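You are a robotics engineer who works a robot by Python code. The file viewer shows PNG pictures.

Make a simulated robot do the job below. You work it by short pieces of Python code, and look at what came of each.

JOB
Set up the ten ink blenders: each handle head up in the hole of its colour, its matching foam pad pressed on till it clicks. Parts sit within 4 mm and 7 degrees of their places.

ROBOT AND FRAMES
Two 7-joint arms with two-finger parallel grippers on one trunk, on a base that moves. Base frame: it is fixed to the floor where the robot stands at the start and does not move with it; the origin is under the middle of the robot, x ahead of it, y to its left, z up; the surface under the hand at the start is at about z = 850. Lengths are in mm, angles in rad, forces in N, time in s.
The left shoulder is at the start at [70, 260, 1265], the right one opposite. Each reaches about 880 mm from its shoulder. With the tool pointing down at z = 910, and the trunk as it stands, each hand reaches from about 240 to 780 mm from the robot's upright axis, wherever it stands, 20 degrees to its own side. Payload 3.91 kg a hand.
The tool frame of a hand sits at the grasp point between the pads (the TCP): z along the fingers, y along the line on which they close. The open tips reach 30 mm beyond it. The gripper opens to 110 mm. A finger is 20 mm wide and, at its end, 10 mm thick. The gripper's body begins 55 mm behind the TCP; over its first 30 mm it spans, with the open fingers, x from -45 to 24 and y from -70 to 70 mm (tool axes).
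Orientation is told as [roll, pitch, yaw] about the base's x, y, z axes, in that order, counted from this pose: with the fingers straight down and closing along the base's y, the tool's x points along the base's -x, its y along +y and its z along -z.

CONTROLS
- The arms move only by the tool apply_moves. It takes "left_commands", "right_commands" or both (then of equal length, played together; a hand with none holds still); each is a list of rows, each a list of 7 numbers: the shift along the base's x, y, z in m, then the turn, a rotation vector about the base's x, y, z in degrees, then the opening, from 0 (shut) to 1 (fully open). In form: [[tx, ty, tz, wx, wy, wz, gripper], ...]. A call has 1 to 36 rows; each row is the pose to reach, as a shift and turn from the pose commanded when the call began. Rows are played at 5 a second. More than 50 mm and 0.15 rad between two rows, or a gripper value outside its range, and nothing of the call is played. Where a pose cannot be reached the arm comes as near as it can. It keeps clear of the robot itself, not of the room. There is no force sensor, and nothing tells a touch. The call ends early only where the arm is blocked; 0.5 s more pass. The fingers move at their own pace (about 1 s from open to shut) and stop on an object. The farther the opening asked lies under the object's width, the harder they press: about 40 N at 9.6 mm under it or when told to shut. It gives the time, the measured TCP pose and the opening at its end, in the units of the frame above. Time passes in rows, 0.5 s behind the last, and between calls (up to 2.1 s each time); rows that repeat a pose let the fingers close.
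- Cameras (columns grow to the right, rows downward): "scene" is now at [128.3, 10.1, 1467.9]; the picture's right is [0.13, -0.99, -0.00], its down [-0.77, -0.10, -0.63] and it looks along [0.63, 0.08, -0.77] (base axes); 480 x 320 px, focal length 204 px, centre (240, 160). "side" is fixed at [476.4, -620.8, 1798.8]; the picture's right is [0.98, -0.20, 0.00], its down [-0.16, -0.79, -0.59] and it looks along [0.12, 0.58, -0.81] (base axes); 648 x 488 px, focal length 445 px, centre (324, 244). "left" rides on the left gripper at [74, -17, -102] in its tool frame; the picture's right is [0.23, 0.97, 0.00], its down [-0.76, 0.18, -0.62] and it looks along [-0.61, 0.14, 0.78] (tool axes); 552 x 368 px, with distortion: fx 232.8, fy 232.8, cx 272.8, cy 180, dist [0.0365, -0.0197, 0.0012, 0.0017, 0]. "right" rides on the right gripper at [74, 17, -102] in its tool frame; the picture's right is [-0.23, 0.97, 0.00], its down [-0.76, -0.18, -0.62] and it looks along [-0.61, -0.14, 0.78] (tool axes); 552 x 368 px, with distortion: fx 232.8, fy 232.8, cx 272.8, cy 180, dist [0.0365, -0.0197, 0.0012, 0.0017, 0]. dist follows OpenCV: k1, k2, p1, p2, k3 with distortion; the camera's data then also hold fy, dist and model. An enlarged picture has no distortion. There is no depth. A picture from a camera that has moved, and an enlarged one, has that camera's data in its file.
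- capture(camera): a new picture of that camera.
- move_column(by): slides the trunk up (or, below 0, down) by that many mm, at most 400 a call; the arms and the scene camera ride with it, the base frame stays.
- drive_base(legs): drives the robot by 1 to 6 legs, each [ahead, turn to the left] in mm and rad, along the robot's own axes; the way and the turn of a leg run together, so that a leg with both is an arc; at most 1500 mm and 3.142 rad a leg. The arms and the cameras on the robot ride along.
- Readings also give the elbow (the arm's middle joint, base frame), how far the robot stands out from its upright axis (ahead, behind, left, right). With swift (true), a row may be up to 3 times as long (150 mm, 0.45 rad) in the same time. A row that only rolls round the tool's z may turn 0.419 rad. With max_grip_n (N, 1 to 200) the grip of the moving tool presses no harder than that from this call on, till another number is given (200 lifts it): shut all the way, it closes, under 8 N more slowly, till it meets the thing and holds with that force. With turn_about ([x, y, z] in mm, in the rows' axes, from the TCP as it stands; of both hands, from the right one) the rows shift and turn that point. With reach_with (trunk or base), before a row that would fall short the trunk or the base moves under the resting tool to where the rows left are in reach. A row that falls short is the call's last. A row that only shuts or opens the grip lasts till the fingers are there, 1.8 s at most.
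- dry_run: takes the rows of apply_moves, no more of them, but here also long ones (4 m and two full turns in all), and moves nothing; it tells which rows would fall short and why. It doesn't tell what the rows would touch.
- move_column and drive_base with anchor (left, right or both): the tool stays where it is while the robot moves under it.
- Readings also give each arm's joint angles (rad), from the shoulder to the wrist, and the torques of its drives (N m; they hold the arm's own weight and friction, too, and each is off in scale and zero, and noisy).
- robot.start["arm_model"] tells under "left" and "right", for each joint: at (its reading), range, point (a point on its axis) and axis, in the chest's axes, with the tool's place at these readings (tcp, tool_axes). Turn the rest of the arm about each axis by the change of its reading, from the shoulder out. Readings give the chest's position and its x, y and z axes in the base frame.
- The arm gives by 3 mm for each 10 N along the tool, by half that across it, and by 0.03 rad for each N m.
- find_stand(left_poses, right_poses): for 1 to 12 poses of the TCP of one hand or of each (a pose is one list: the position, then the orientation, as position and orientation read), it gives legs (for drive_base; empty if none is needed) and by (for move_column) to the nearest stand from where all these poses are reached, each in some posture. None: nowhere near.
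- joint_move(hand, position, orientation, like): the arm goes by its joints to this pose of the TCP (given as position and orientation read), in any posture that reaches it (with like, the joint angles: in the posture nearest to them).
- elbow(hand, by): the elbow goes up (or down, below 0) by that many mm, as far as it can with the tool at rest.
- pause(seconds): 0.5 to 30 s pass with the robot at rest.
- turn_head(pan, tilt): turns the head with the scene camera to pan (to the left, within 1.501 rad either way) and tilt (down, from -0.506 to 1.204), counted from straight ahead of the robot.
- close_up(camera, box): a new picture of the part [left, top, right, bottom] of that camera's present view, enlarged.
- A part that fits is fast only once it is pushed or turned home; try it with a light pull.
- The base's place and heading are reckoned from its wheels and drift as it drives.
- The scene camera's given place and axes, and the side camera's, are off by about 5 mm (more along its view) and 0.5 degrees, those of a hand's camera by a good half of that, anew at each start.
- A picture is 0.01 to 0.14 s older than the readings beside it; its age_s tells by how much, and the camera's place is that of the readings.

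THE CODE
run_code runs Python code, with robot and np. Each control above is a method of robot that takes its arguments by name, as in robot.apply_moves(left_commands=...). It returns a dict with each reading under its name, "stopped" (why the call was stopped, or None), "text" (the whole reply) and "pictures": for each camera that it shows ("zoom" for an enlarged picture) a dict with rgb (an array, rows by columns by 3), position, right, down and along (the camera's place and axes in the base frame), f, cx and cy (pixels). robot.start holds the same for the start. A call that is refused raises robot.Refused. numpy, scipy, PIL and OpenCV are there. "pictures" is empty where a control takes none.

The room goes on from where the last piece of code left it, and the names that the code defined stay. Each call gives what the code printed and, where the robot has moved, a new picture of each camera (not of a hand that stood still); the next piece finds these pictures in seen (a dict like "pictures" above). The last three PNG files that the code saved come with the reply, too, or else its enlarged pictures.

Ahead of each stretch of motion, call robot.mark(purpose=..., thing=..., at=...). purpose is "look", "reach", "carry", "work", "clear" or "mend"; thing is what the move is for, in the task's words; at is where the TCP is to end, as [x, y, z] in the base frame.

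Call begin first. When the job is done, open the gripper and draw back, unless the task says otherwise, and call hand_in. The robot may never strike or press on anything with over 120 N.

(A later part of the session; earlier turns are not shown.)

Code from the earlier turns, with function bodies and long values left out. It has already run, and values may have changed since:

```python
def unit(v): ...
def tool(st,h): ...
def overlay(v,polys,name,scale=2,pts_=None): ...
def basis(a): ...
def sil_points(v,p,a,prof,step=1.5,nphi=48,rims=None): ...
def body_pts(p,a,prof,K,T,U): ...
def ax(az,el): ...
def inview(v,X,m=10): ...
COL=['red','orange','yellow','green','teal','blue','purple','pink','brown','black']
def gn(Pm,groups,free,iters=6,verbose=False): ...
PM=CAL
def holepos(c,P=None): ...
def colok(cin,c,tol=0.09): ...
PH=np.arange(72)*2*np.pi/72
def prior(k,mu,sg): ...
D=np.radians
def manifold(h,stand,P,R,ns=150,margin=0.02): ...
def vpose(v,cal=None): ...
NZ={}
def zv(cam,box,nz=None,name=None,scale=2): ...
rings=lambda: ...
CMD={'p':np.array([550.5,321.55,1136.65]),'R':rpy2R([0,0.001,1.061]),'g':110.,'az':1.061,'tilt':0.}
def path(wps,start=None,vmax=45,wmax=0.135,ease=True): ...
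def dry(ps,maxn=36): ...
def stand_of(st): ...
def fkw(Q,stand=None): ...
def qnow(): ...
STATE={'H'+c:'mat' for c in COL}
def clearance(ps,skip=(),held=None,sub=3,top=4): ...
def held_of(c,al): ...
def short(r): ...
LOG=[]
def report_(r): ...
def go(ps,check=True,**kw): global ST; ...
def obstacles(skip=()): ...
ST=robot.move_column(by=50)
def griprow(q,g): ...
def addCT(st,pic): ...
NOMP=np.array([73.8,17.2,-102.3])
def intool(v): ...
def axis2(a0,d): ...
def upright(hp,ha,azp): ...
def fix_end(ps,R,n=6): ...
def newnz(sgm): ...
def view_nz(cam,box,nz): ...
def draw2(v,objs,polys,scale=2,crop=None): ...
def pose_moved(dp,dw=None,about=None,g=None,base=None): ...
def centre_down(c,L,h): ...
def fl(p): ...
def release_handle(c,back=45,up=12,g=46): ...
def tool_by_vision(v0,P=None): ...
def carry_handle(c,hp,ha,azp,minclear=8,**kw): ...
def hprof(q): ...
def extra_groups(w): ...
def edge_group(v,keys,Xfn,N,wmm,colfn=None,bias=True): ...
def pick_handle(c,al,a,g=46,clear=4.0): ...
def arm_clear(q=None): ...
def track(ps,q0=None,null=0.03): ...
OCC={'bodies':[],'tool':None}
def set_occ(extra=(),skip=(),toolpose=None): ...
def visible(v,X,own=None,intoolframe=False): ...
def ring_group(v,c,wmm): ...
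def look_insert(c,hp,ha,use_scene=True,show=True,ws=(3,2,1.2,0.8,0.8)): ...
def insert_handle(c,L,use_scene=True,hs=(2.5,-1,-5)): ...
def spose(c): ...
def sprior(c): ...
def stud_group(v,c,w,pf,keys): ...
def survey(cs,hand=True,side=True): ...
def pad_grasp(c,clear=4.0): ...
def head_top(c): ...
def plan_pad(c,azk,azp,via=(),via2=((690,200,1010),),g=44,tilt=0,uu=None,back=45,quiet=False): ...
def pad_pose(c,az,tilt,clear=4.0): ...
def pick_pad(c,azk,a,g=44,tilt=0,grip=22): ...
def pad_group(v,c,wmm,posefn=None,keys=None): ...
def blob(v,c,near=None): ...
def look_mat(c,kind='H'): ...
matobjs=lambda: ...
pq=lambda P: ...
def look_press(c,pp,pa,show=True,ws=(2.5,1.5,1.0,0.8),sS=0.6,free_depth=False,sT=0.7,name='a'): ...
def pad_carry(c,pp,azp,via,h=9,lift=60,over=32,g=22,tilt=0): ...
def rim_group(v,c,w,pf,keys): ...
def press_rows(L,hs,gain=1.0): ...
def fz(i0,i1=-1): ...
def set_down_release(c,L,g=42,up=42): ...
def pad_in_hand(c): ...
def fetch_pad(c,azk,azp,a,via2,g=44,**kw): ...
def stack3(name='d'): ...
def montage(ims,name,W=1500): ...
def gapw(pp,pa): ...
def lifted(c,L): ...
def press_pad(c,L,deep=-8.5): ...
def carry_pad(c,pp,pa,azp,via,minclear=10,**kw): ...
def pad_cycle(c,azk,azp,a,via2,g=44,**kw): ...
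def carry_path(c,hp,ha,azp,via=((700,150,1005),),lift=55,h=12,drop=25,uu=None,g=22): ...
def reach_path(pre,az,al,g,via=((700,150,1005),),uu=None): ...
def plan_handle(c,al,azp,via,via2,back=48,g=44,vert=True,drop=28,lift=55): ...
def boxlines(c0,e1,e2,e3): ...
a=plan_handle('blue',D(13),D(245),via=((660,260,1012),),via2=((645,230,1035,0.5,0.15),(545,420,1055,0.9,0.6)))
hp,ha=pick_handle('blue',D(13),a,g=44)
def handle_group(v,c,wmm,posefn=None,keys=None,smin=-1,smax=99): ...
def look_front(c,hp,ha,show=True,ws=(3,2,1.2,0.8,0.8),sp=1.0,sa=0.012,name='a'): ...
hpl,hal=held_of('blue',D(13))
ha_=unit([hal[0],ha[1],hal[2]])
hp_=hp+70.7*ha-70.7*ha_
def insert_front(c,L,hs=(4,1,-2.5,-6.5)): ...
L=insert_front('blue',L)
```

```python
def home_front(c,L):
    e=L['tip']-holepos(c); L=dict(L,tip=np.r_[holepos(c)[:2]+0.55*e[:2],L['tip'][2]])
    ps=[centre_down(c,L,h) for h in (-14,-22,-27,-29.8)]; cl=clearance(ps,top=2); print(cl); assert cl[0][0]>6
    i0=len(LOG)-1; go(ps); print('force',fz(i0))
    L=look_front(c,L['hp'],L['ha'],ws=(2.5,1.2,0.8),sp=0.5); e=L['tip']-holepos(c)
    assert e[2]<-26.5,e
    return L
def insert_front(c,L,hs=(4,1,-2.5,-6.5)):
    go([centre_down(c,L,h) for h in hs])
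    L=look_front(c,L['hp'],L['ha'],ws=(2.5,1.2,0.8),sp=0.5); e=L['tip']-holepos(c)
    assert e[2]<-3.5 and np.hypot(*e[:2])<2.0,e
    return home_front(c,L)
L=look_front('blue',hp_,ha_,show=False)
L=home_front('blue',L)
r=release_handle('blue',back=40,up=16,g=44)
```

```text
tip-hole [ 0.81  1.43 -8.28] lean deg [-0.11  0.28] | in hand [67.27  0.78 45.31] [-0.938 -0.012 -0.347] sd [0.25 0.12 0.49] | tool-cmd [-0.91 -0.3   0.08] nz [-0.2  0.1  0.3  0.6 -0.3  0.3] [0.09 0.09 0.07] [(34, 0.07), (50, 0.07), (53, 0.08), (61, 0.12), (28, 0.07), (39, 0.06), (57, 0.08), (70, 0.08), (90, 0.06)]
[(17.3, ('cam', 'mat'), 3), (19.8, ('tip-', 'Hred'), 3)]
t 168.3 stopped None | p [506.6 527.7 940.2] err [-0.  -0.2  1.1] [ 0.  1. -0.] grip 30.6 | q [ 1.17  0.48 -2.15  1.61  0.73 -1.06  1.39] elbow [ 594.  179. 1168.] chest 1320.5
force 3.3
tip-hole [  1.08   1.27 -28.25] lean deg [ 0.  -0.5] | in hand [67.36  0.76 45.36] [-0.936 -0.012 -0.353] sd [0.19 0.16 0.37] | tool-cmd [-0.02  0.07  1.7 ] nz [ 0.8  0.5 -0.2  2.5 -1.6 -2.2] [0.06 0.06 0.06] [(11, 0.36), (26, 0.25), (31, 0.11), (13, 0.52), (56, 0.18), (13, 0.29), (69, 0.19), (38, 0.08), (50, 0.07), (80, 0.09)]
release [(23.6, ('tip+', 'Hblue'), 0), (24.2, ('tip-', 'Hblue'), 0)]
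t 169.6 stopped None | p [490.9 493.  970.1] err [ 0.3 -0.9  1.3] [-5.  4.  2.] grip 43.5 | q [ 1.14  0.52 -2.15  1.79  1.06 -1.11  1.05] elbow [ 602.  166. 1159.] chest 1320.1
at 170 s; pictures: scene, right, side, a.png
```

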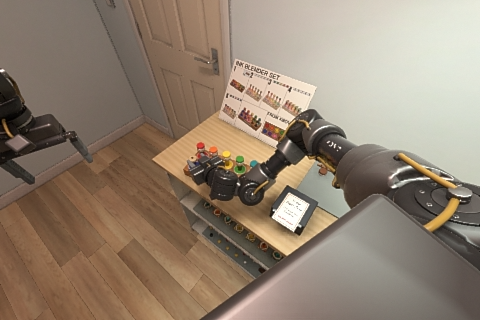

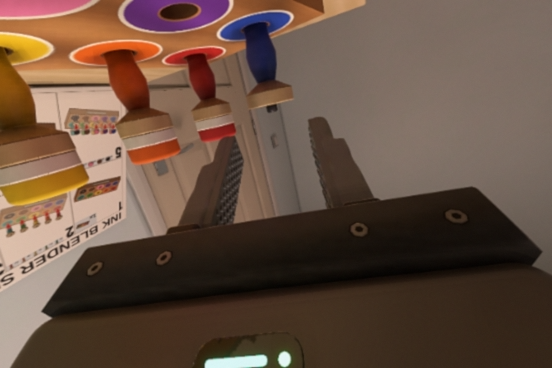

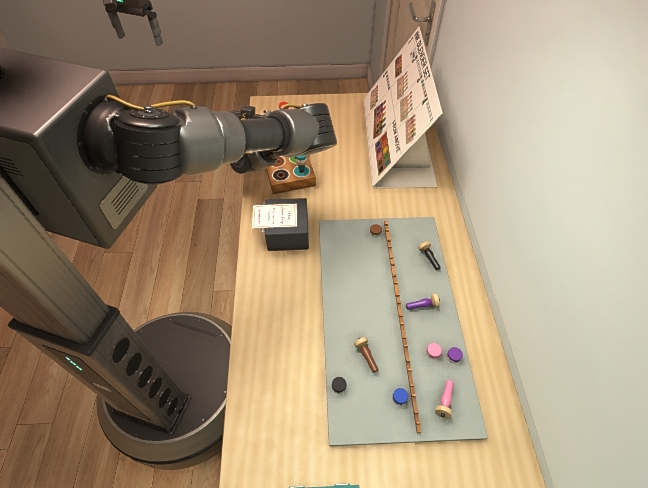

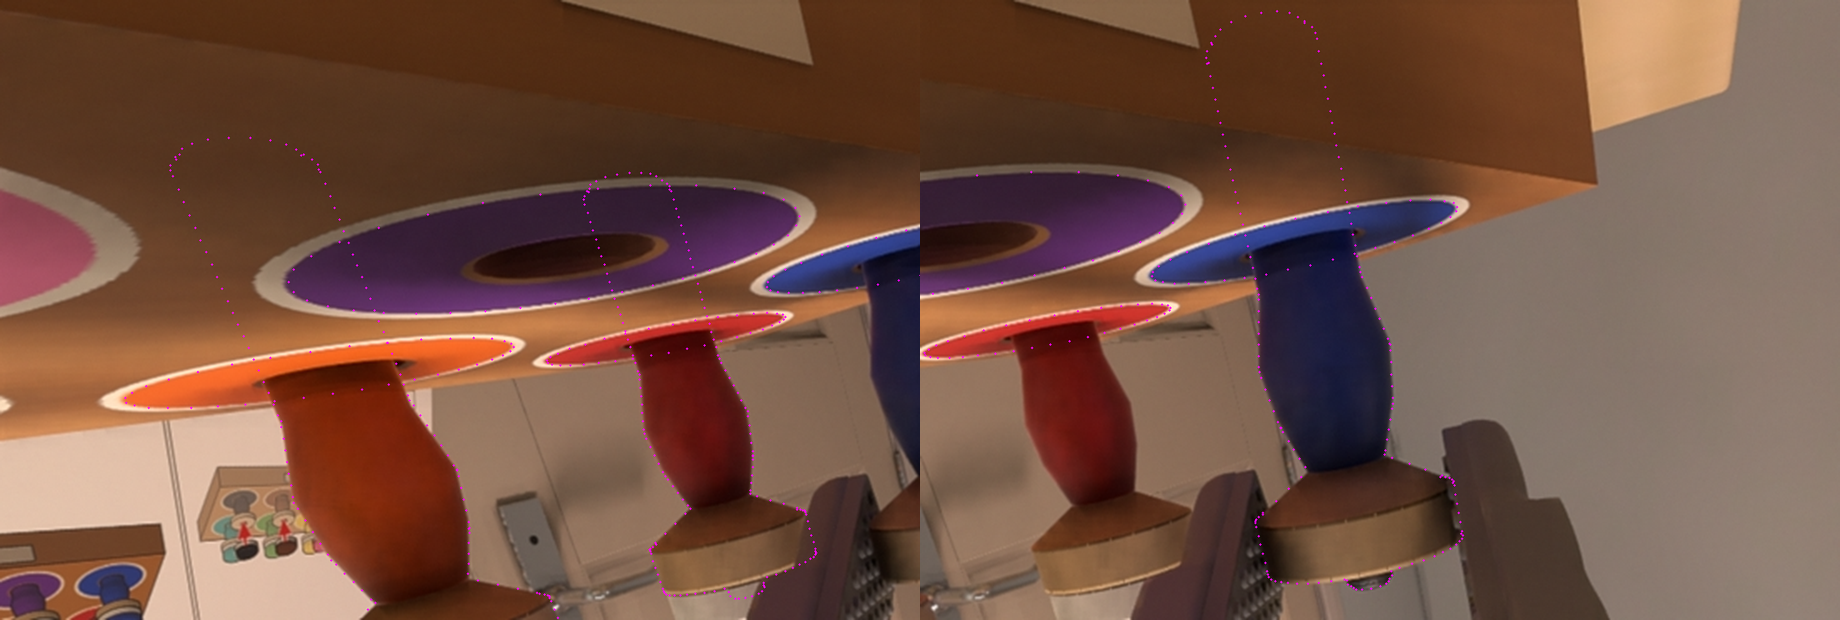

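```python
_lf=look_front
def look_front(c,hp,ha,**kw):
    L=_lf(c,hp,ha,**kw); d=unit(L['Rt'][:,2]*[1,1,0]); L['tip']=L['tip']-1.0*d; return L
for azp_ in (245,250):
    a=plan_handle('purple',D(12),D(azp_),via=((520,455,1040,0.0,0.2),(640,260,1030,0.35,0.7),(740,40,1000,0.75,0.9)),via2=((740,50,1005,0.3,0.1),(640,250,1040,0.7,0.25),(550,390,1058,1,0.6)))
```

```text
purple 12 245 21 23 [11 12 24 25 26] OK every row is in reach
   reach [(24.8, ('tip-', 'Hpurple'), 20), (25.7, ('tip+', 'Hpurple'), 20)] 
   pick [(51.0, ('wrist', 'wall'), 0), (55.3, ('fing+', 'Hblack'), 2)] 
   carry [(33.9, ('held', 'Pteal'), 13), (37.7, ('held', 'Horange'), 19), (38.2, ('held', 'Pyellow'), 17)] 
   insert [(11.4, ('tip-', 'Horange'), 1), (14.4, ('cam', 'mat'), 0), (20.9, ('tip+', 'Hblue'), 1)]
   q pick [ 1.03  1.37 -1.92  0.67 -1.07  0.68  2.06] q in [ 1.22  0.47 -2.46  1.74  1.19 -1.12  1.22] err 0.0 elbow min z 1132.0 wall 47
purple 12 250 21 24 [11 12 24 25 26] OK every row is in reach
   reach [(24.8, ('tip-', 'Hpurple'), 20), (25.7, ('tip+', 'Hpurple'), 20)] 
   pick [(51.0, ('wrist', 'wall'), 0), (55.3, ('fing+', 'Hblack'), 2)] 
   carry [(32.8, ('held', 'Pteal'), 14), (36.9, ('held', 'Pyellow'), 18), (37.5, ('held', 'Horange'), 20)] 
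   insert [(11.1, ('tip-', 'Horange'), 1), (14.4, ('cam', 'mat'), 0), (20.1, ('cam', 'holder'), 0)]
   q pick [ 1.03  1.37 -1.92  0.67 -1.07  0.68  2.06] q in [ 0.92  0.66 -1.9   1.77  0.89 -0.85  0.99] err 0.0 elbow min z 1119.0 wall 47
at 170 s; pictures: scene, side
```

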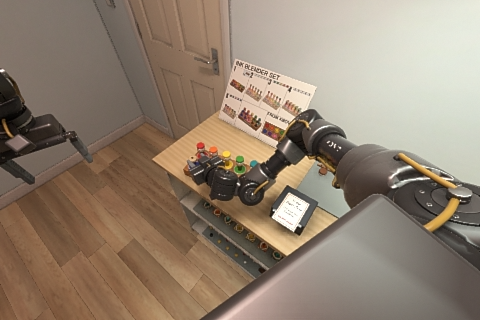

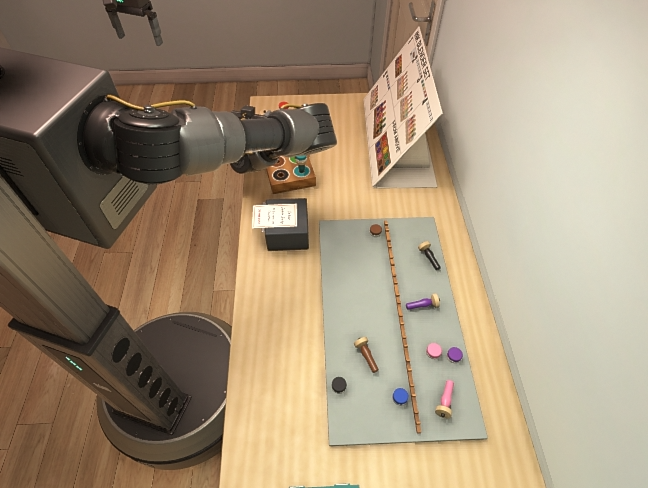

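```python
def arm_clear(q=None):
    _,_,Ps=fkw(qnow() if q is None else q); Ps=Ps[0]; O=obstacles(); out=[]
    O['row']=np.vstack([O[k][::5] for k in O if k[0] in 'HP' and STATE[k]=='in'])
    S=np.vstack([np.linspace(Ps[3],Ps[4],8),np.linspace(Ps[4],Ps[5],3)])
    for k in('board','wall','printer','row'): out.append((k,round(float(np.linalg.norm(O[k][:,None]-S[None],axis=2).min()-60))))
    return out,Ps[4].round(),Ps[5].round()
print(arm_clear(),arm_clear(LOG[-2]['q']),arm_clear(np.array([1.22,0.47,-2.46,1.74,1.19,-1.12,1.22])),arm_clear(np.array([0.92,0.66,-1.9,1.77,0.89,-0.85,0.99])))
v2=((740,50,1005,0.3,0.1),(640,250,1040,0.7,0.25),(550,390,1058,1,0.6))
a=plan_handle('purple',D(15),D(248),via=((520,455,1040,0.0,0.2),(640,260,1030,0.35,0.7),(740,40,1000,0.75,0.9)),via2=v2)
```

```text
([('board', 264), ('wall', 372), ('printer', 52), ('row', 87)], array([ 452.,  265., 1011.]), array([ 415.,  330., 1033.])) ([('board', 270), ('wall', 381), ('printer', 75), ('row', 57)], array([ 474.,  302., 1008.]), array([ 431.,  366., 1005.])) ([('board', 271), ('wall', 376), ('printer', 16), ('row', 69)], array([476., 241., 988.]), array([ 434.,  305., 1000.])) ([('board', 260), ('wall', 351), ('printer', 7), ('row', 71)], array([476., 228., 985.]), array([451., 300., 999.]))
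purple 15 248 21 23 [11 12 24 25 26] OK every row is in reach
   reach [(24.8, ('tip-', 'Hpurple'), 20), (25.6, ('tip+', 'Hpurple'), 20)] 
   pick [(38.7, ('wrist', 'wall'), 1), (55.0, ('fing+', 'Hblack'), 2)] 
   carry [(33.1, ('held', 'Pteal'), 13), (37.6, ('held', 'Pyellow'), 17), (37.7, ('held', 'Horange'), 19)] 
   insert [(11.2, ('tip-', 'Horange'), 1), (21.9, ('cam', 'mat'), 1), (22.5, ('tip+', 'Hblue'), 1)]
   q pick [ 1.02  1.25 -2.08  0.46 -1.09  0.9   2.  ] q in [ 1.1   0.61 -2.14  1.79  0.9  -0.99  1.16] err 0.0 elbow min z 1148.0 wall 36
at 170 s; pictures: scene, side
```

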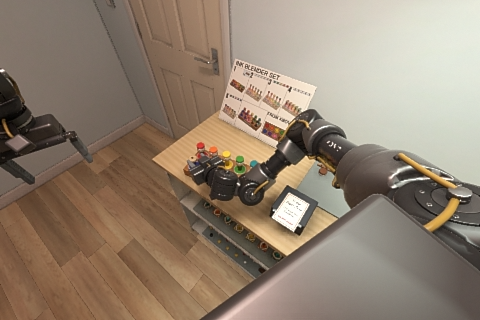

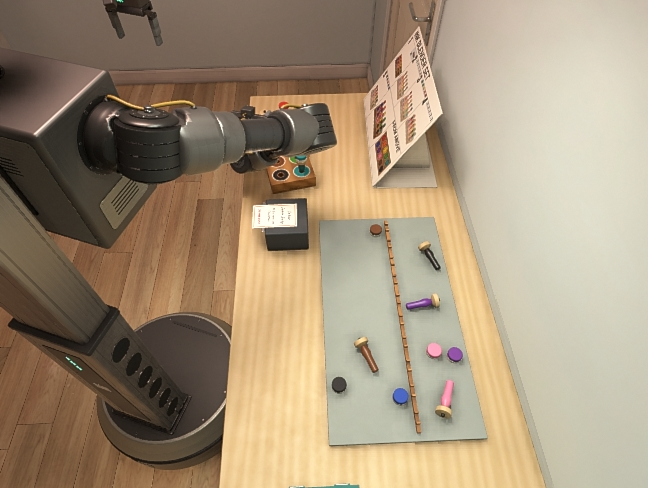

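```python
def wrist_circles(q,v,r=60):
    _,_,Ps=fkw(q); out=[]; C=vpose(v)[1]
    for j in (4,5):
        e1,e2=basis(unit(Ps[0,j]-C)); out.append(Ps[0,j]+r*(np.outer(np.cos(PH),e1)+np.outer(np.sin(PH),e2)))
    out.append(Ps[0,3:7]); return out
v1=zv('scene',[175,110,340,220]); v2=zv('side',[215,85,350,190])
montage([overlay(v1,wrist_circles(qnow(),v1),None),overlay(v2,wrist_circles(qnow(),v2),None)],'a')
for al_,azp_ in ((15,248),(18,245),(18,238),(15,236)):
    hp,ha=held_of('purple',D(al_)); R,azi,ti=upright(hp,ha,D(azp_)); P=holepos('purple')-[0,0,29]-R@hp
    Q,Ps=manifold('right',stand_of(ST),P,R,ns=200); o=np.argsort(Q[:,0]); print(al_,azp_)
    for q in Q[o][::max(1,len(Q)//6)]: print('  ',q.round(2),arm_clear(q))
```

```text
15 248
   [ 0.46  0.6  -1.14  1.82  0.57 -0.8   0.65] ([('board', 290), ('wall', 399), ('printer', 9), ('row', 84)], array([451., 232., 990.]), array([ 445.,  306., 1010.]))
   [ 0.61  0.65 -1.38  1.81  0.66 -0.84  0.77] ([('board', 279), ('wall', 375), ('printer', 15), ('row', 82)], array([458., 232., 991.]), array([ 445.,  306., 1010.]))
   [ 0.75  0.67 -1.58  1.81  0.73 -0.87  0.87] ([('board', 270), ('wall', 361), ('printer', 17), ('row', 80)], array([464., 233., 993.]), array([ 445.,  306., 1010.]))
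   [ 0.86  0.67 -1.76  1.8   0.79 -0.91  0.96] ([('board', 263), ('wall', 353), ('printer', 19), ('row', 78)], array([470., 234., 996.]), array([ 445.,  306., 1010.]))
   [ 1.04  0.63 -2.05  1.79  0.88 -0.97  1.11] ([('board', 256), ('wall', 348), ('printer', 24), ('row', 74)], array([ 479.,  237., 1000.]), array([ 445.,  306., 1010.]))
   [ 1.14  0.6  -2.2   1.79  0.92 -1.01  1.2 ] ([('board', 258), ('wall', 351), ('printer', 29), ('row', 70)], array([ 484.,  239., 1004.]), array([ 445.,  306., 1010.]))
   [ 1.22  0.56 -2.34  1.79  0.95 -1.04  1.29] ([('board', 263), ('wall', 355), ('printer', 34), ('row', 67)], array([ 488.,  242., 1007.]), array([ 445.,  306., 1010.]))
18 245
   [ 0.49  0.58 -1.15  1.83  0.6  -0.91  0.65] ([('board', 292), ('wall', 402), ('printer', 17), ('row', 92)], array([444., 240., 997.]), array([ 437.,  314., 1021.]))
   [ 0.59  0.62 -1.32  1.83  0.65 -0.93  0.75] ([('board', 282), ('wall', 384), ('printer', 21), ('row', 90)], array([450., 241., 998.]), array([ 437.,  314., 1021.]))
   [ 0.71  0.65 -1.49  1.82  0.69 -0.96  0.84] ([('board', 273), ('wall', 369), ('printer', 27), ('row', 88)], array([ 456.,  241., 1001.]), array([ 437.,  314., 1021.]))
   [ 0.88  0.65 -1.74  1.82  0.75 -1.01  1.  ] ([('board', 261), ('wall', 355), ('printer', 32), ('row', 84)], array([ 465.,  243., 1005.]), array([ 437.,  314., 1021.]))
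   [ 1.04  0.63 -1.99  1.82  0.79 -1.06  1.15] ([('board', 256), ('wall', 349), ('printer', 39), ('row', 78)], array([ 474.,  246., 1012.]), array([ 437.,  314., 1021.]))
   [ 1.25  0.55 -2.32  1.81  0.81 -1.13  1.41] ([('board', 266), ('wall', 355), ('printer', 54), ('row', 72)], array([ 486.,  253., 1024.]), array([ 437.,  314., 1021.]))
18 238
   [ 0.55  0.51 -1.28  1.79  0.91 -1.    0.52] ([('board', 294), ('wall', 417), ('printer', 16), ('row', 112)], array([411., 255., 987.]), array([ 417.,  325., 1021.]))
   [ 0.62  0.54 -1.4   1.79  0.94 -1.03  0.59] ([('board', 284), ('wall', 405), ('printer', 19), ('row', 110)], array([417., 255., 987.]), array([ 417.,  325., 1021.]))
   [ 0.74  0.56 -1.59  1.79  0.97 -1.08  0.71] ([('board', 271), ('wall', 389), ('printer', 26), ('row', 102)], array([425., 255., 989.]), array([ 417.,  325., 1021.]))
   [ 0.86  0.57 -1.77  1.78  1.   -1.13  0.84] ([('board', 263), ('wall', 378), ('printer', 30), ('row', 95)], array([434., 255., 992.]), array([ 417.,  325., 1021.]))
   [ 0.95  0.56 -1.9   1.78  1.   -1.16  0.94] ([('board', 260), ('wall', 372), ('printer', 36), ('row', 91)], array([441., 256., 995.]), array([ 417.,  325., 1021.]))
   [ 1.17  0.52 -2.22  1.79  0.94 -1.26  1.26] ([('board', 265), ('wall', 369), ('printer', 47), ('row', 82)], array([ 460.,  261., 1010.]), array([ 417.,  325., 1021.]))
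   [ 1.49  0.36 -2.55  1.84  0.23 -1.37  2.26] ([('board', 321), ('wall', 396), ('printer', 110), ('row', 100)], array([ 470.,  299., 1071.]), array([ 417.,  325., 1021.]))
15 236
   [ 0.57  0.49 -1.37  1.75  1.06 -0.96  0.46] ([('board', 293), ('wall', 424), ('printer', 12), ('row', 117)], array([398., 257., 974.]), array([ 409.,  325., 1010.]))
   [ 0.7   0.51 -1.57  1.74  1.13 -1.03  0.58] ([('board', 277), ('wall', 406), ('printer', 15), ('row', 110)], array([406., 257., 974.]), array([ 409.,  325., 1010.]))
   [ 0.89  0.51 -1.89  1.73  1.21 -1.13  0.76] ([('board', 264), ('wall', 391), ('printer', 24), ('row', 96)], array([421., 257., 975.]), array([ 409.,  325., 1010.]))
   [ 1.5   0.17 -2.49  1.77 -0.89 -1.41 -2.9 ] ([('board', 361), ('wall', 457), ('printer', 108), ('row', 117)], array([ 403.,  349., 1084.]), array([ 409.,  325., 1010.]))
   [ 1.5   0.29 -2.55  1.82 -0.12 -1.44  2.64] ([('board', 342), ('wall', 419), ('printer', 108), ('row', 113)], array([ 449.,  318., 1077.]), array([ 409.,  325., 1010.]))
   [ 1.51  0.08 -2.55  1.75 -1.11 -1.37 -2.6 ] ([('board', 361), ('wall', 487), ('printer', 108), ('row', 117)], array([ 382.,  355., 1077.]), array([ 409.,  325., 1010.]))
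at 170 s; pictures: a.png
```

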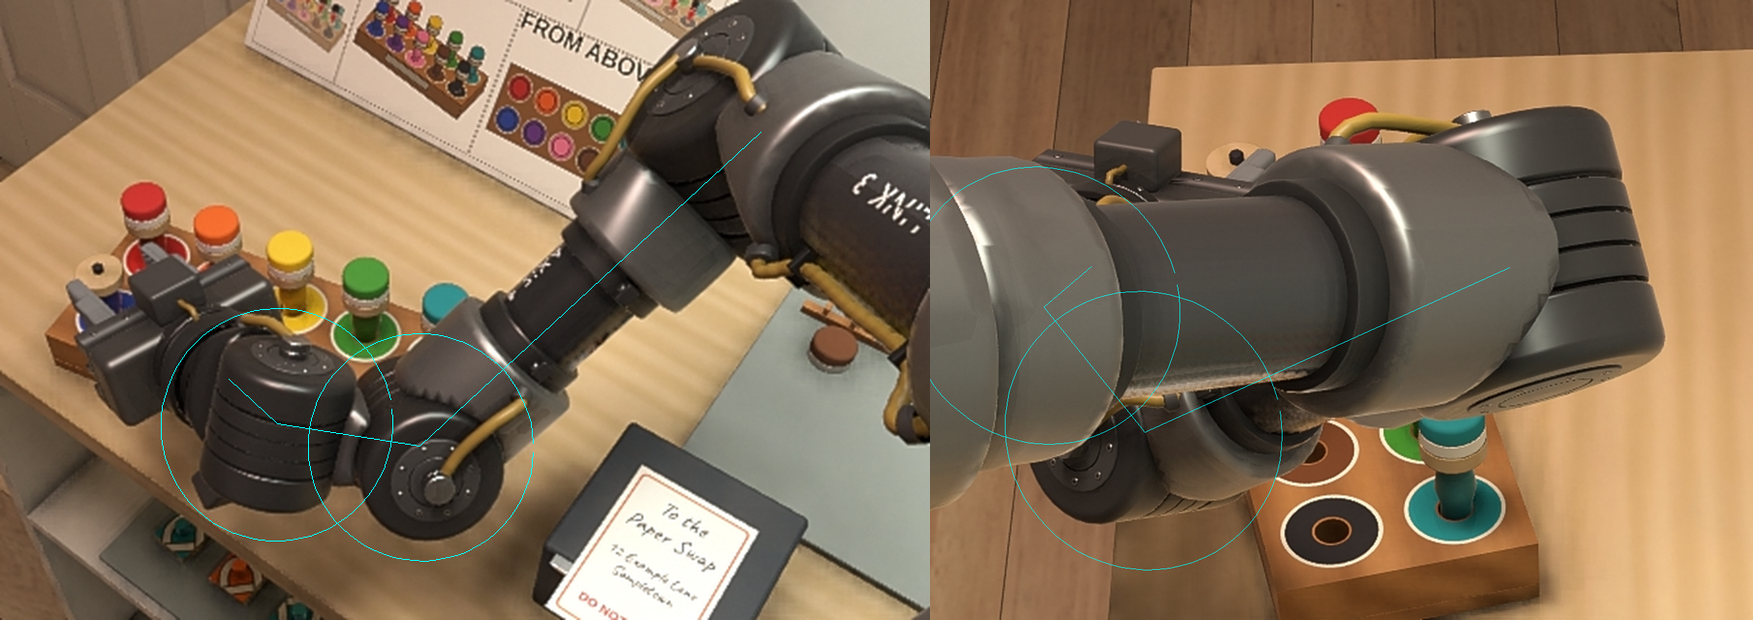

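```python
def carry_front(c,hp,ha,al,azp,via,minclear=12,h=6,**kw):
    hpl,hal=held_of(c,al); k=0.6; ha_=unit([k*hal[0]+(1-k)*ha[0],ha[1],k*hal[2]+(1-k)*ha[2]]); hp_=hp+70.7*ha-70.7*ha_
    cp=carry_path(c,hp_,ha_,azp,via,h=h,drop=kw.pop('drop',28),**kw); cl=clearance(cp[2:-2],held=(hp_,ha_,hprof(PM['HQ'])),sub=0,top=3); print('carry',len(cp),cl); assert cl[0][0]>minclear
    robot.mark(purpose='carry',thing=c+' handle',at=fl(cp[-1]['p']-[0,0,34])); go(cp)
    Q,er=track([pose_moved(np.array([0,0,-z])) for z in(12,24,36)]); print('arm now',arm_clear(),'when home',arm_clear(Q[-1]))
    return look_front(c,hp_,ha_)
a=plan_handle('purple',D(17),D(246),via=((520,455,1040,0.0,0.2),(640,260,1030,0.35,0.7),(740,40,1000,0.75,0.9)),via2=v2 if isinstance(v2,tuple) else ((740,50,1005,0.3,0.1),(640,250,1040,0.7,0.25),(550,390,1058,1,0.6)))
hp,ha=pick_handle('purple',D(17),a,g=44); print(arm_clear())
L=carry_front('purple',hp,ha,D(17),D(246),((740,50,1005,0.3,0.1),(640,250,1040,0.7,0.25),(550,390,1058,1,0.6)))
```

```text
purple 17 246 21 23 [11 12 24 25 26] OK every row is in reach
   reach [(24.8, ('tip-', 'Hpurple'), 20), (25.6, ('tip+', 'Hpurple'), 20)] 
   pick [(30.3, ('wrist', 'wall'), 1), (54.7, ('fing+', 'Hblack'), 2)] 
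   carry [(33.2, ('held', 'Pteal'), 13), (35.8, ('wrist', 'wall'), 0), (37.7, ('held', 'Horange'), 19)] 
   insert [(11.3, ('tip-', 'Horange'), 1), (21.6, ('tip+', 'Hblue'), 1), (24.9, ('fing-', 'Porange'), 1)]
   q pick [ 1.02  1.21 -2.25  0.41 -1.    1.06  2.07] q in [ 1.35  0.48 -2.51  1.81  0.87 -1.15  1.52] err 0.0 elbow min z 1147.0 wall 30
t 175.1 stopped None | p [ 844.8 -157.6  941.8] err [-0.7 -0.8 -0.8] [ 6. -1.  1.] grip 43.5 | q [ 1.31  1.29 -2.37  0.53 -1.18  0.95  1.96] elbow [ 680.  -92. 1266.] chest 1320.4
look purple edges 165 median 0.11 tool by vision - cmd [-0.11 -0.46 -0.72] nz [ 0.9  0.5  0.  -0.5  1.3 -1.1]
t 176.9 stopped None | p [ 844.8 -158.7  894.4] err [-0.7 -2.1 -0.6] [4. 2. 1.] grip 30.7 | q [ 1.07  1.24 -2.29  0.48 -0.95  1.03  2.13] elbow [ 672.  -87. 1231.] chest 1320.1
held [64.54 -0.54 50.37] [-0.913  0.007 -0.408] plan [64.6 -0.  48.8] [-0.914 -0.    -0.406] (162, 0.144) head [-0.  -0.1 21.5]
([('board', 267), ('wall', 29), ('printer', 291), ('row', 427)], array([ 880., -104., 1125.]), array([ 901., -160., 1077.]))
carry 23 [(31.6, ('held', 'Pteal'), 11), (37.2, ('held', 'Pyellow'), 15), (37.7, ('held', 'Pgreen'), 13)]
t 182.3 stopped None | p [508.9 469.6 976.4] err [-0.9  1.2  0.8] [-3. -2.  0.] grip 30.7 | q [ 1.38  0.54 -2.43  1.91  0.83 -1.18  1.46] elbow [ 622.  177. 1236.] chest 1320.5
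arm now ([('board', 277), ('wall', 351), ('printer', 83), ('row', 89)], array([ 491.,  253., 1057.]), array([ 438.,  310., 1052.])) when home ([('board', 269), ('wall', 358), ('printer', 48), ('row', 70)], array([ 488.,  249., 1020.]), array([ 440.,  310., 1017.]))
tip-hole [-0.81 -0.28  6.26] lean deg [-0.02  0.08] | in hand [64.92 -0.32 50.02] [-0.913  0.004 -0.407] sd [0.12 0.09 0.28] | tool-cmd [-0.66  0.25  0.5 ] nz [ 0.4  0.1  0.1 -1.4 -0.4  0.4] [0.12 0.14 0.08] [(32, 0.22), (35, 0.09), (49, 0.13), (38, 0.05), (33, 0.26), (62, 0.09), (61, 0.07), (21, 0.03), (34, 0.14), (74, 0.1), (77, 0.1), (106, 0.06)]
at 182 s; pictures: scene, right, side, a.png
```

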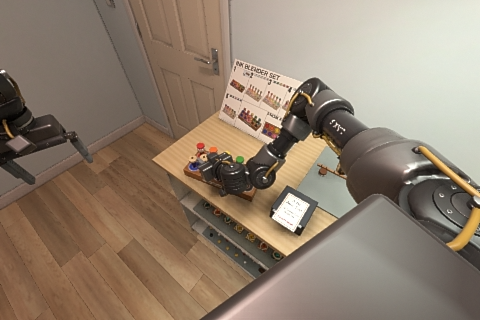

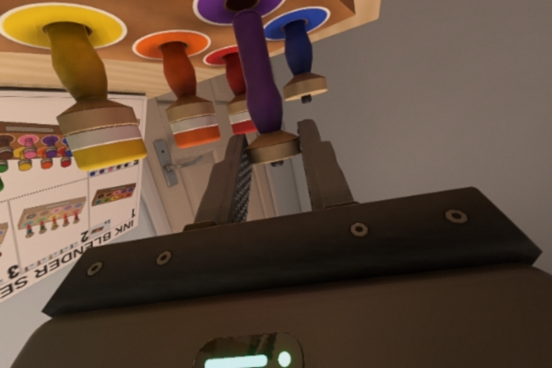

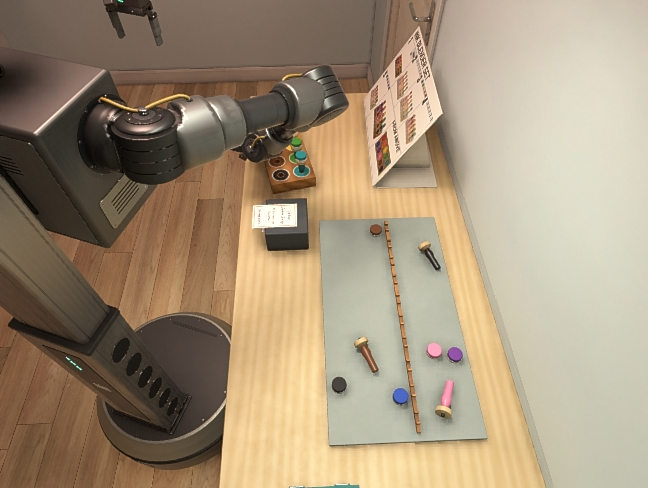

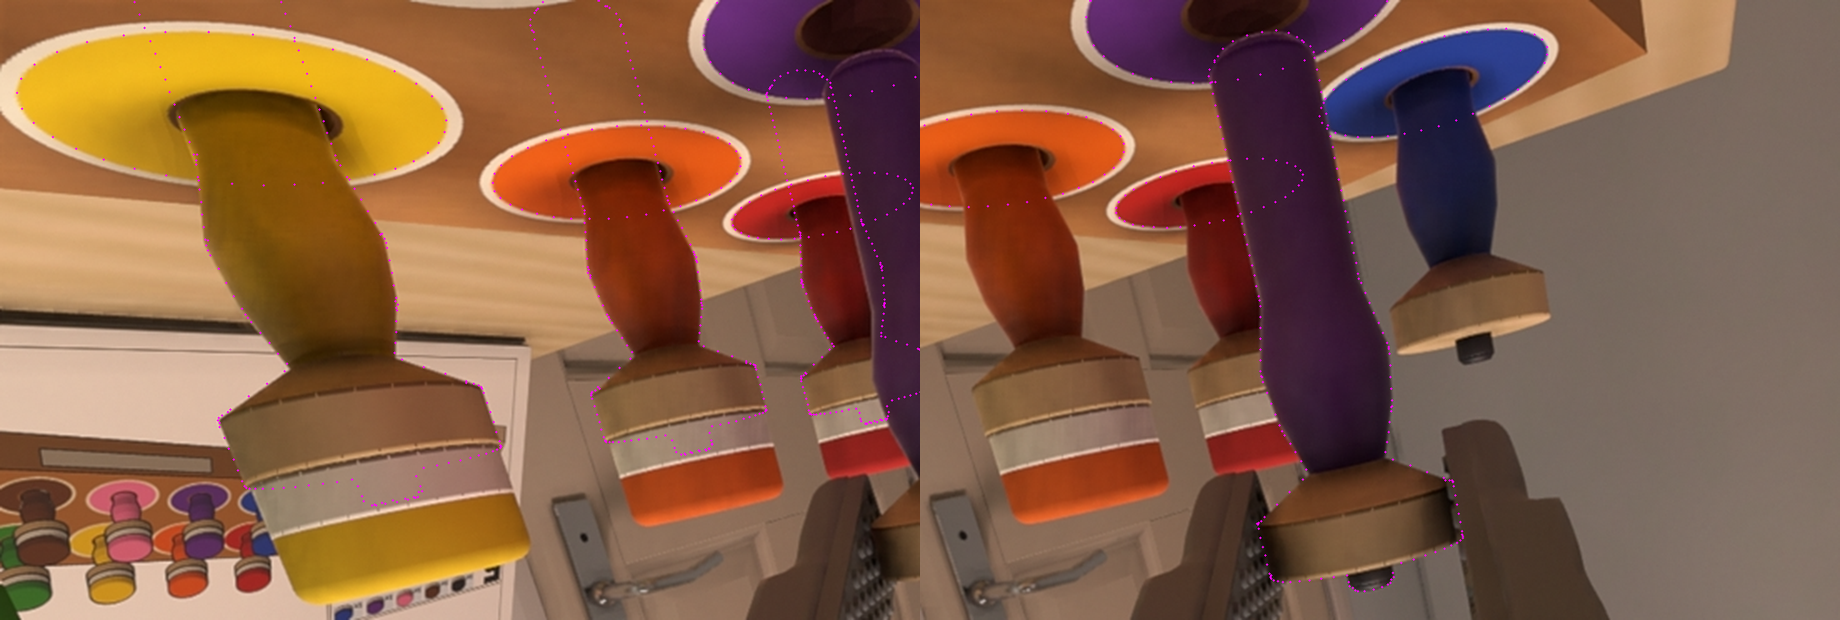

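```python
def look_front(c,hp,ha,**kw):
    L=_lf(c,hp,ha,**kw); d=unit(L['Rt'][:,2]*[1,1,0]); L['tip']=L['tip']-0.5*d; return L
L['tip']=L['tip']+0.5*unit(L['Rt'][:,2]*[1,1,0])
L=insert_front('purple',L,hs=(3.5,0.5,-3,-6.5))
r=release_handle('purple',back=36,up=22,g=44); print(arm_clear())
for al_ in (22,28):
    a=plan_handle('pink',D(al_),D(246),via=((525,400,1045,0.0,0.25),(640,230,1030,0.25,0.65),(720,-100,1000,0.65,0.85)),via2=((740,-100,1000,0.4,0.1),(650,200,1035,0.8,0.25),(550,340,1058,1,0.6)))
```

```text
t 183.4 stopped None | p [510.9 467.7 961.4] err [ 0.  -1.4 -1.4] [-4. -2.  0.] grip 30.7 | q [ 1.28  0.58 -2.32  1.87  0.84 -1.13  1.35] elbow [ 626.  156. 1204.] chest 1320.4
tip-hole [-0.07 -0.66 -7.05] lean deg [0.   0.07] | in hand [65.01 -0.33 50.01] [-0.913  0.004 -0.409] sd [0.23 0.12 0.37] | tool-cmd [-0.82 -0.64  0.08] nz [ 0.   1.1 -0.2  0.3  0.7 -0.1] [0.09 0.12 0.08] [(21, 0.35), (39, 0.43), (36, 0.33), (62, 0.22), (14, 0.02), (23, 0.3), (59, 0.35), (54, 0.27), (33, 0.24), (24, 0.05), (34, 0.13), (70, 0.09), (74, 0.09), (84, 0.1)]
[(20.2, ('tip-', 'Horange'), 3), (20.6, ('tip-', 'Porange'), 0)]
t 184.7 stopped None | p [510.3 469.3 940. ] err [-0.7 -0.3 -0. ] [ 6.  1. -0.] grip 30.7 | q [ 1.16  0.6  -2.19  1.81  0.86 -1.06  1.26] elbow [ 620.  141. 1171.] chest 1320.3
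force 3.3
tip-hole [  0.76   1.11 -28.21] lean deg [ 0.28 -0.05] | in hand [64.84 -0.43 49.94] [-0.916  0.006 -0.402] sd [0.21 0.16 0.34] | tool-cmd [-0.12 -0.04  1.38] nz [ 1.2 -0.6  1.2  3.2 -4.7 -4.1] [0.06 0.05 0.05] [(14, 0.36), (27, 0.4), (16, 0.23), (33, 0.31), (29, 0.23), (15, 0.76), (42, 0.41), (45, 0.32), (23, 0.34), (57, 0.23), (19, 0.11), (59, 0.29), (50, 0.1), (68, 0.09)]
release [(25.3, ('tip+', 'Hpurple'), 0), (26.0, ('tip-', 'Hpurple'), 0)]
t 186.0 stopped None | p [496.2 440.  975.8] err [-1.5  0.6 -0.8] [1. 6. 2.] grip 44.7 | q [ 1.1   0.65 -2.13  2.    1.13 -1.12  0.89] elbow [ 624.  122. 1162.] chest 1319.9
([('board', 256), ('wall', 343), ('printer', 43), ('row', 115)], array([ 455.,  214., 1028.]), array([ 425.,  281., 1054.]))
pink 22 246 29 32 [15 16 32 33 34]  row 2, 3, 4, 5, 6, 7, 8, 9, 10, 11, 12, 13, 14, 15, 16, 17, 18, 19, 20, 21, 22, 23, 24, 25, 26, 27, 28, 29, 30, 31, 32, 33, 34 (row 2: the arm would meet the robot's body; short by 6.0 mm and 0.035 rad; anothe
   reach [(24.7, ('tip+', 'Hpink'), 28), (25.5, ('tip-', 'Hpink'), 28)] 
   pick [(11.6, ('fing-', 'rail'), 2), (15.0, ('tip-', 'rail'), 2)] 
   carry [(37.9, ('held', 'Hyellow'), 28), (39.5, ('held', 'Pgreen'), 26), (41.4, ('held', 'Pteal'), 24)] 
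   insert [(11.4, ('tip-', 'Hyellow'), 1), (21.7, ('tip+', 'Hpurple'), 1), (23.9, ('fing-', 'Pyellow'), 1)]
   q pick [ 2.03  2.04 -2.56  0.46 -0.98  0.8  -2.81] q in [-1.15  2.56  0.36  2.2  -0.03 -0.94  2.44] err 293.1 elbow min z 1185.0 wall 155
pink 28 246 29 32 [15 16 32 33 34]  row 2, 3, 4, 5, 6, 7, 8, 9, 10, 11, 12, 13, 14, 15, 16, 17, 18, 19, 20, 21, 22, 23, 24, 25, 26, 27, 28, 29, 30, 31, 32, 33, 34 (row 2: the arm would meet the robot's body; short by 6.0 mm and 0.035 rad; anothe
   reach [(24.9, ('tip+', 'Hpink'), 28), (25.4, ('tip-', 'Hpink'), 28)] 
   pick [(10.2, ('fing-', 'rail'), 2), (14.7, ('tip-', 'rail'), 2)] 
   carry [(38.0, ('held', 'Hyellow'), 28), (39.7, ('held', 'Pgreen'), 26), (41.1, ('held', 'Pteal'), 24)] 
   insert [(11.5, ('tip-', 'Hyellow'), 1), (21.8, ('tip+', 'Hpurple'), 1), (22.5, ('fing-', 'Pyellow'), 1)]
   q pick [ 1.86  2.12 -2.56  0.68 -0.62  0.92 -2.5 ] q in [-1.15  2.56  0.41  2.19 -0.17 -0.89  2.54] err 172.7 elbow min z 1185.0 wall 164
at 186 s; pictures: scene, right, side, a.png
```

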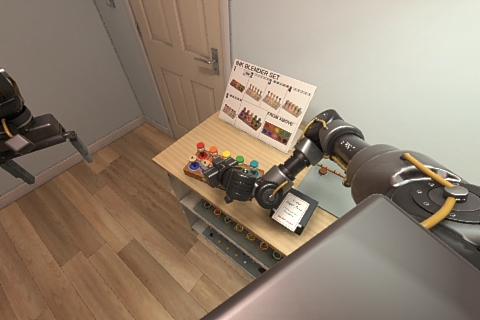

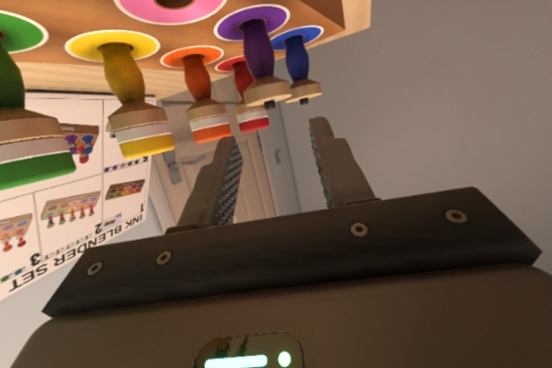

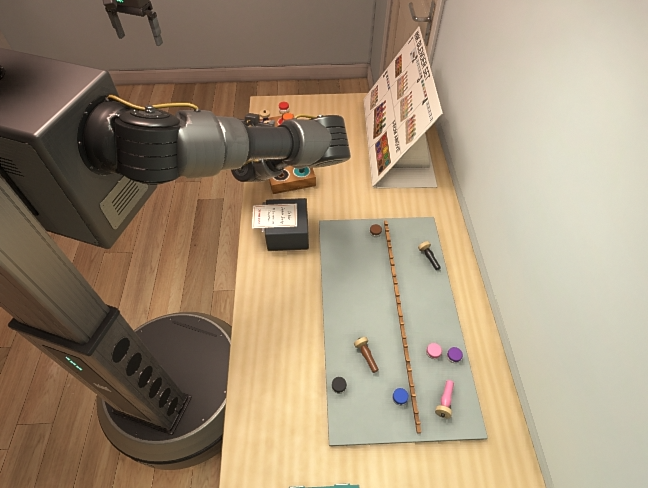

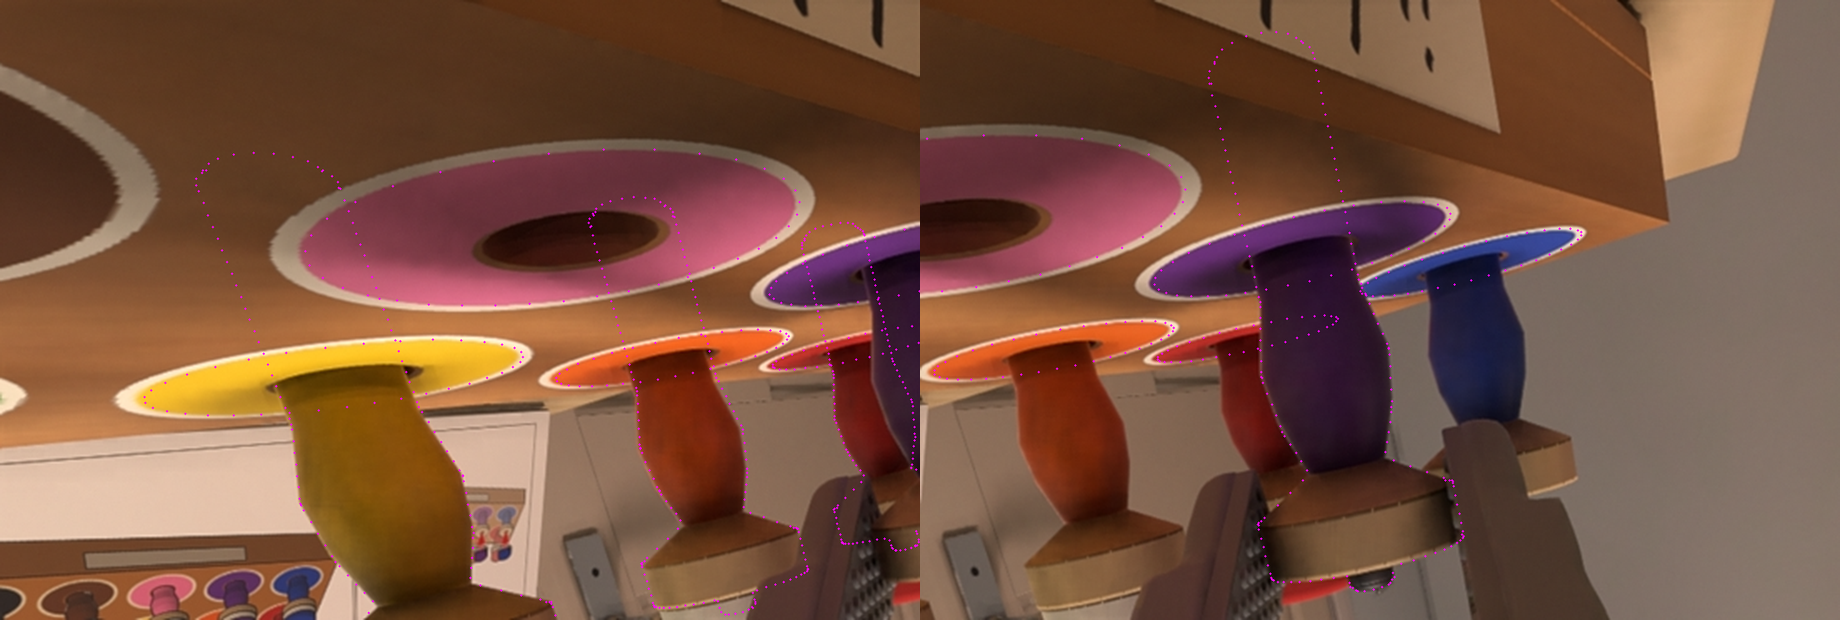

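```python
S0=dict(STATE)
for c,als in(('pink',(20,26,32)),('brown',(34,42)),('black',(36,44))):
    for al_ in als:
        for azp_ in (250,260,270,280):
            hp,ha=held_of(c,D(al_)); R,azi,ti=upright(hp,ha,D(azp_)); P=holepos(c)-[0,0,29]-R@hp
            q0=dict(p=P,R=R,g=44.,az=azi,tilt=ti); ps=[dict(q0,p=P+[0,0,62]),q0,dict(q0,p=P-30*R[:,2]+[0,0,25])]
            cl=clearance(ps[:1]+ps,skip=['H'+c],sub=0,top=2); t=short(dry([q0]+ps)); Q,er=track(path([(P,azi,ti,44)]))
            print(c,al_,azp_,t[:75],[(x[0],)+x[1] for x in cl],arm_clear(Q[-1])[0][2:],Q[-1].round(1))
    STATE['H'+c]='in'
STATE.update(S0)
```

```text
pink 20 250 OK every row is in reach [(11.2, 'tip-', 'Hyellow'), (21.6, 'fing-', 'Pyellow')] [('printer', 33), ('row', 94)] [ 1.1  0.8 -2.1  2.   0.9 -1.   1.1]
pink 20 260 OK every row is in reach [(4.5, 'cam', 'holder'), (8.6, 'body', 'Pteal')] [('printer', 46), ('row', 75)] [ 1.1  0.8 -2.2  2.   0.7 -0.8  1.2]
pink 20 270 OK every row is in reach [(0.0, 'body', 'Pteal'), (3.8, 'cam', 'holder')] [('printer', 51), ('row', 56)] [ 1.2  0.9 -2.2  1.9  0.5 -0.5  1.2]
pink 20 280 OK every row is in reach [(0.0, 'body', 'Pgreen'), (0.0, 'wrist', 'Pteal')] [('printer', 56), ('row', 40)] [ 1.2  0.9 -2.2  1.8  0.4 -0.3  1.3]
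pink 26 250 OK every row is in reach [(11.4, 'tip-', 'Hyellow'), (20.3, 'fing-', 'Pyellow')] [('printer', 71), ('row', 98)] [ 1.2  0.8 -2.1  2.   0.5 -1.   1.4]
pink 26 260 OK every row is in reach [(11.3, 'body', 'Pteal'), (11.8, 'tip-', 'Hyellow')] [('printer', 74), ('row', 82)] [ 1.2  0.9 -2.1  2.   0.4 -0.8  1.4]
pink 26 270 OK every row is in reach [(6.7, 'body', 'Pgreen'), (9.4, 'fing-', 'Pyellow')] [('printer', 75), ('row', 65)] [ 1.3  0.9 -2.1  1.9  0.3 -0.6  1.4]
pink 26 280 OK every row is in reach [(0.0, 'body', 'Pgreen'), (2.3, 'fing-', 'Pgreen')] [('printer', 77), ('row', 51)] [ 1.3  0.9 -2.1  1.9  0.2 -0.3  1.3]
pink 32 250 OK every row is in reach [(11.4, 'tip-', 'Hyellow'), (18.9, 'fing-', 'Pyellow')] [('printer', 99), ('row', 103)] [ 1.2  0.8 -1.9  2.  -0.  -1.   1.7]
pink 32 260 OK every row is in reach [(11.8, 'tip-', 'Hyellow'), (13.0, 'fing-', 'Pyellow')] [('printer', 96), ('row', 88)] [ 1.3  0.9 -2.   2.   0.1 -0.8  1.6]
pink 32 270 OK every row is in reach [(8.9, 'fing-', 'Pyellow'), (9.7, 'body', 'Pgreen')] [('printer', 96), ('row', 75)] [ 1.3  0.9 -2.1  2.   0.1 -0.6  1.5]
pink 32 280 OK every row is in reach [(6.2, 'fing-', 'Pgreen'), (6.7, 'body', 'Pgreen')] [('printer', 99), ('row', 63)] [ 1.4  0.9 -2.1  1.9  0.  -0.4  1.4]
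brown 34 250 OK every row is in reach [(11.5, 'tip-', 'Hgreen'), (18.7, 'fing-', 'Pgreen')] [('printer', 85), ('row', 124)] [ 1.2  0.9 -2.1  2.2  0.2 -1.1  1.6]
brown 34 260 OK every row is in reach [(11.8, 'tip-', 'Hgreen'), (12.8, 'fing-', 'Pgreen')] [('printer', 84), ('row', 112)] [ 1.3  1.  -2.2  2.1  0.2 -0.8  1.5]
brown 34 270 OK every row is in reach [(8.8, 'fing-', 'Pgreen'), (11.3, 'body', 'Pteal')] [('printer', 84), ('row', 101)] [ 1.3  1.  -2.2  2.1  0.1 -0.6  1.4]
brown 34 280 OK every row is in reach [(6.7, 'fing-', 'Pgreen'), (9.4, 'body', 'Pteal')] [('printer', 85), ('row', 91)] [ 1.4  1.1 -2.2  2.   0.1 -0.4  1.4]
brown 42 250 OK every row is in reach [(11.6, 'tip-', 'Hgreen'), (16.6, 'fing-', 'Pgreen')] [('printer', 110), ('row', 127)] [ 1.3  0.9 -1.9  2.1 -0.6 -1.   2.1]
brown 42 260 OK every row is in reach [(11.1, 'fing-', 'Pgreen'), (11.8, 'tip-', 'Hgreen')] [('printer', 109), ('row', 117)] [ 1.4  1.  -2.   2.1 -0.3 -0.8  1.9]
brown 42 270 OK every row is in reach [(7.7, 'fing-', 'Pgreen'), (13.3, 'tip-', 'Hgreen')] [('printer', 109), ('row', 108)] [ 1.4  1.  -2.1  2.1 -0.2 -0.6  1.7]
brown 42 280 OK every row is in reach [(6.7, 'fing-', 'Pgreen'), (13.2, 'tip-', 'Hgreen')] [('printer', 110), ('row', 100)] [ 1.4  1.  -2.1  2.  -0.2 -0.4  1.5]
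black 36 250 OK every row is in reach [(6.9, 'cam', 'label'), (11.4, 'tip-', 'Hteal')] [('printer', 89), ('row', 153)] [ 1.2  1.1 -2.2  2.3  0.3 -1.   1.4]
black 36 260 OK every row is in reach [(6.9, 'cam', 'label'), (11.8, 'tip-', 'Hteal')] [('printer', 89), ('row', 146)] [ 1.3  1.1 -2.2  2.2  0.2 -0.8  1.4]
black 36 270 OK every row is in reach [(7.0, 'cam', 'label'), (8.3, 'fing-', 'Pteal')] [('printer', 89), ('row', 138)] [ 1.3  1.2 -2.2  2.2  0.1 -0.6  1.4]
black 36 280 OK every row is in reach [(6.7, 'fing-', 'Pteal'), (6.9, 'cam', 'label')] [('printer', 89), ('row', 130)] [ 1.4  1.2 -2.2  2.1  0.  -0.4  1.3]
black 44 250 OK every row is in reach [(11.5, 'tip-', 'Hteal'), (15.7, 'fing-', 'Pteal')] [('printer', 109), ('row', 151)] [ 1.4  1.  -2.1  2.3 -0.4 -1.   2.1]
black 44 260 OK every row is in reach [(10.5, 'fing-', 'Pteal'), (11.8, 'tip-', 'Hteal')] [('printer', 109), ('row', 144)] [ 1.4  1.1 -2.1  2.2 -0.2 -0.8  1.8]
black 44 270 OK every row is in reach [(7.4, 'fing-', 'Pteal'), (13.3, 'tip-', 'Hteal')] [('printer', 109), ('row', 138)] [ 1.4  1.1 -2.2  2.2 -0.2 -0.6  1.6]
black 44 280 OK every row is in reach [(6.7, 'fing-', 'Pteal'), (13.2, 'tip-', 'Hteal')] [('printer', 109), ('row', 131)] [ 1.5  1.1 -2.2  2.1 -0.2 -0.4  1.5]
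at 186 s; pictures: scene, side
```

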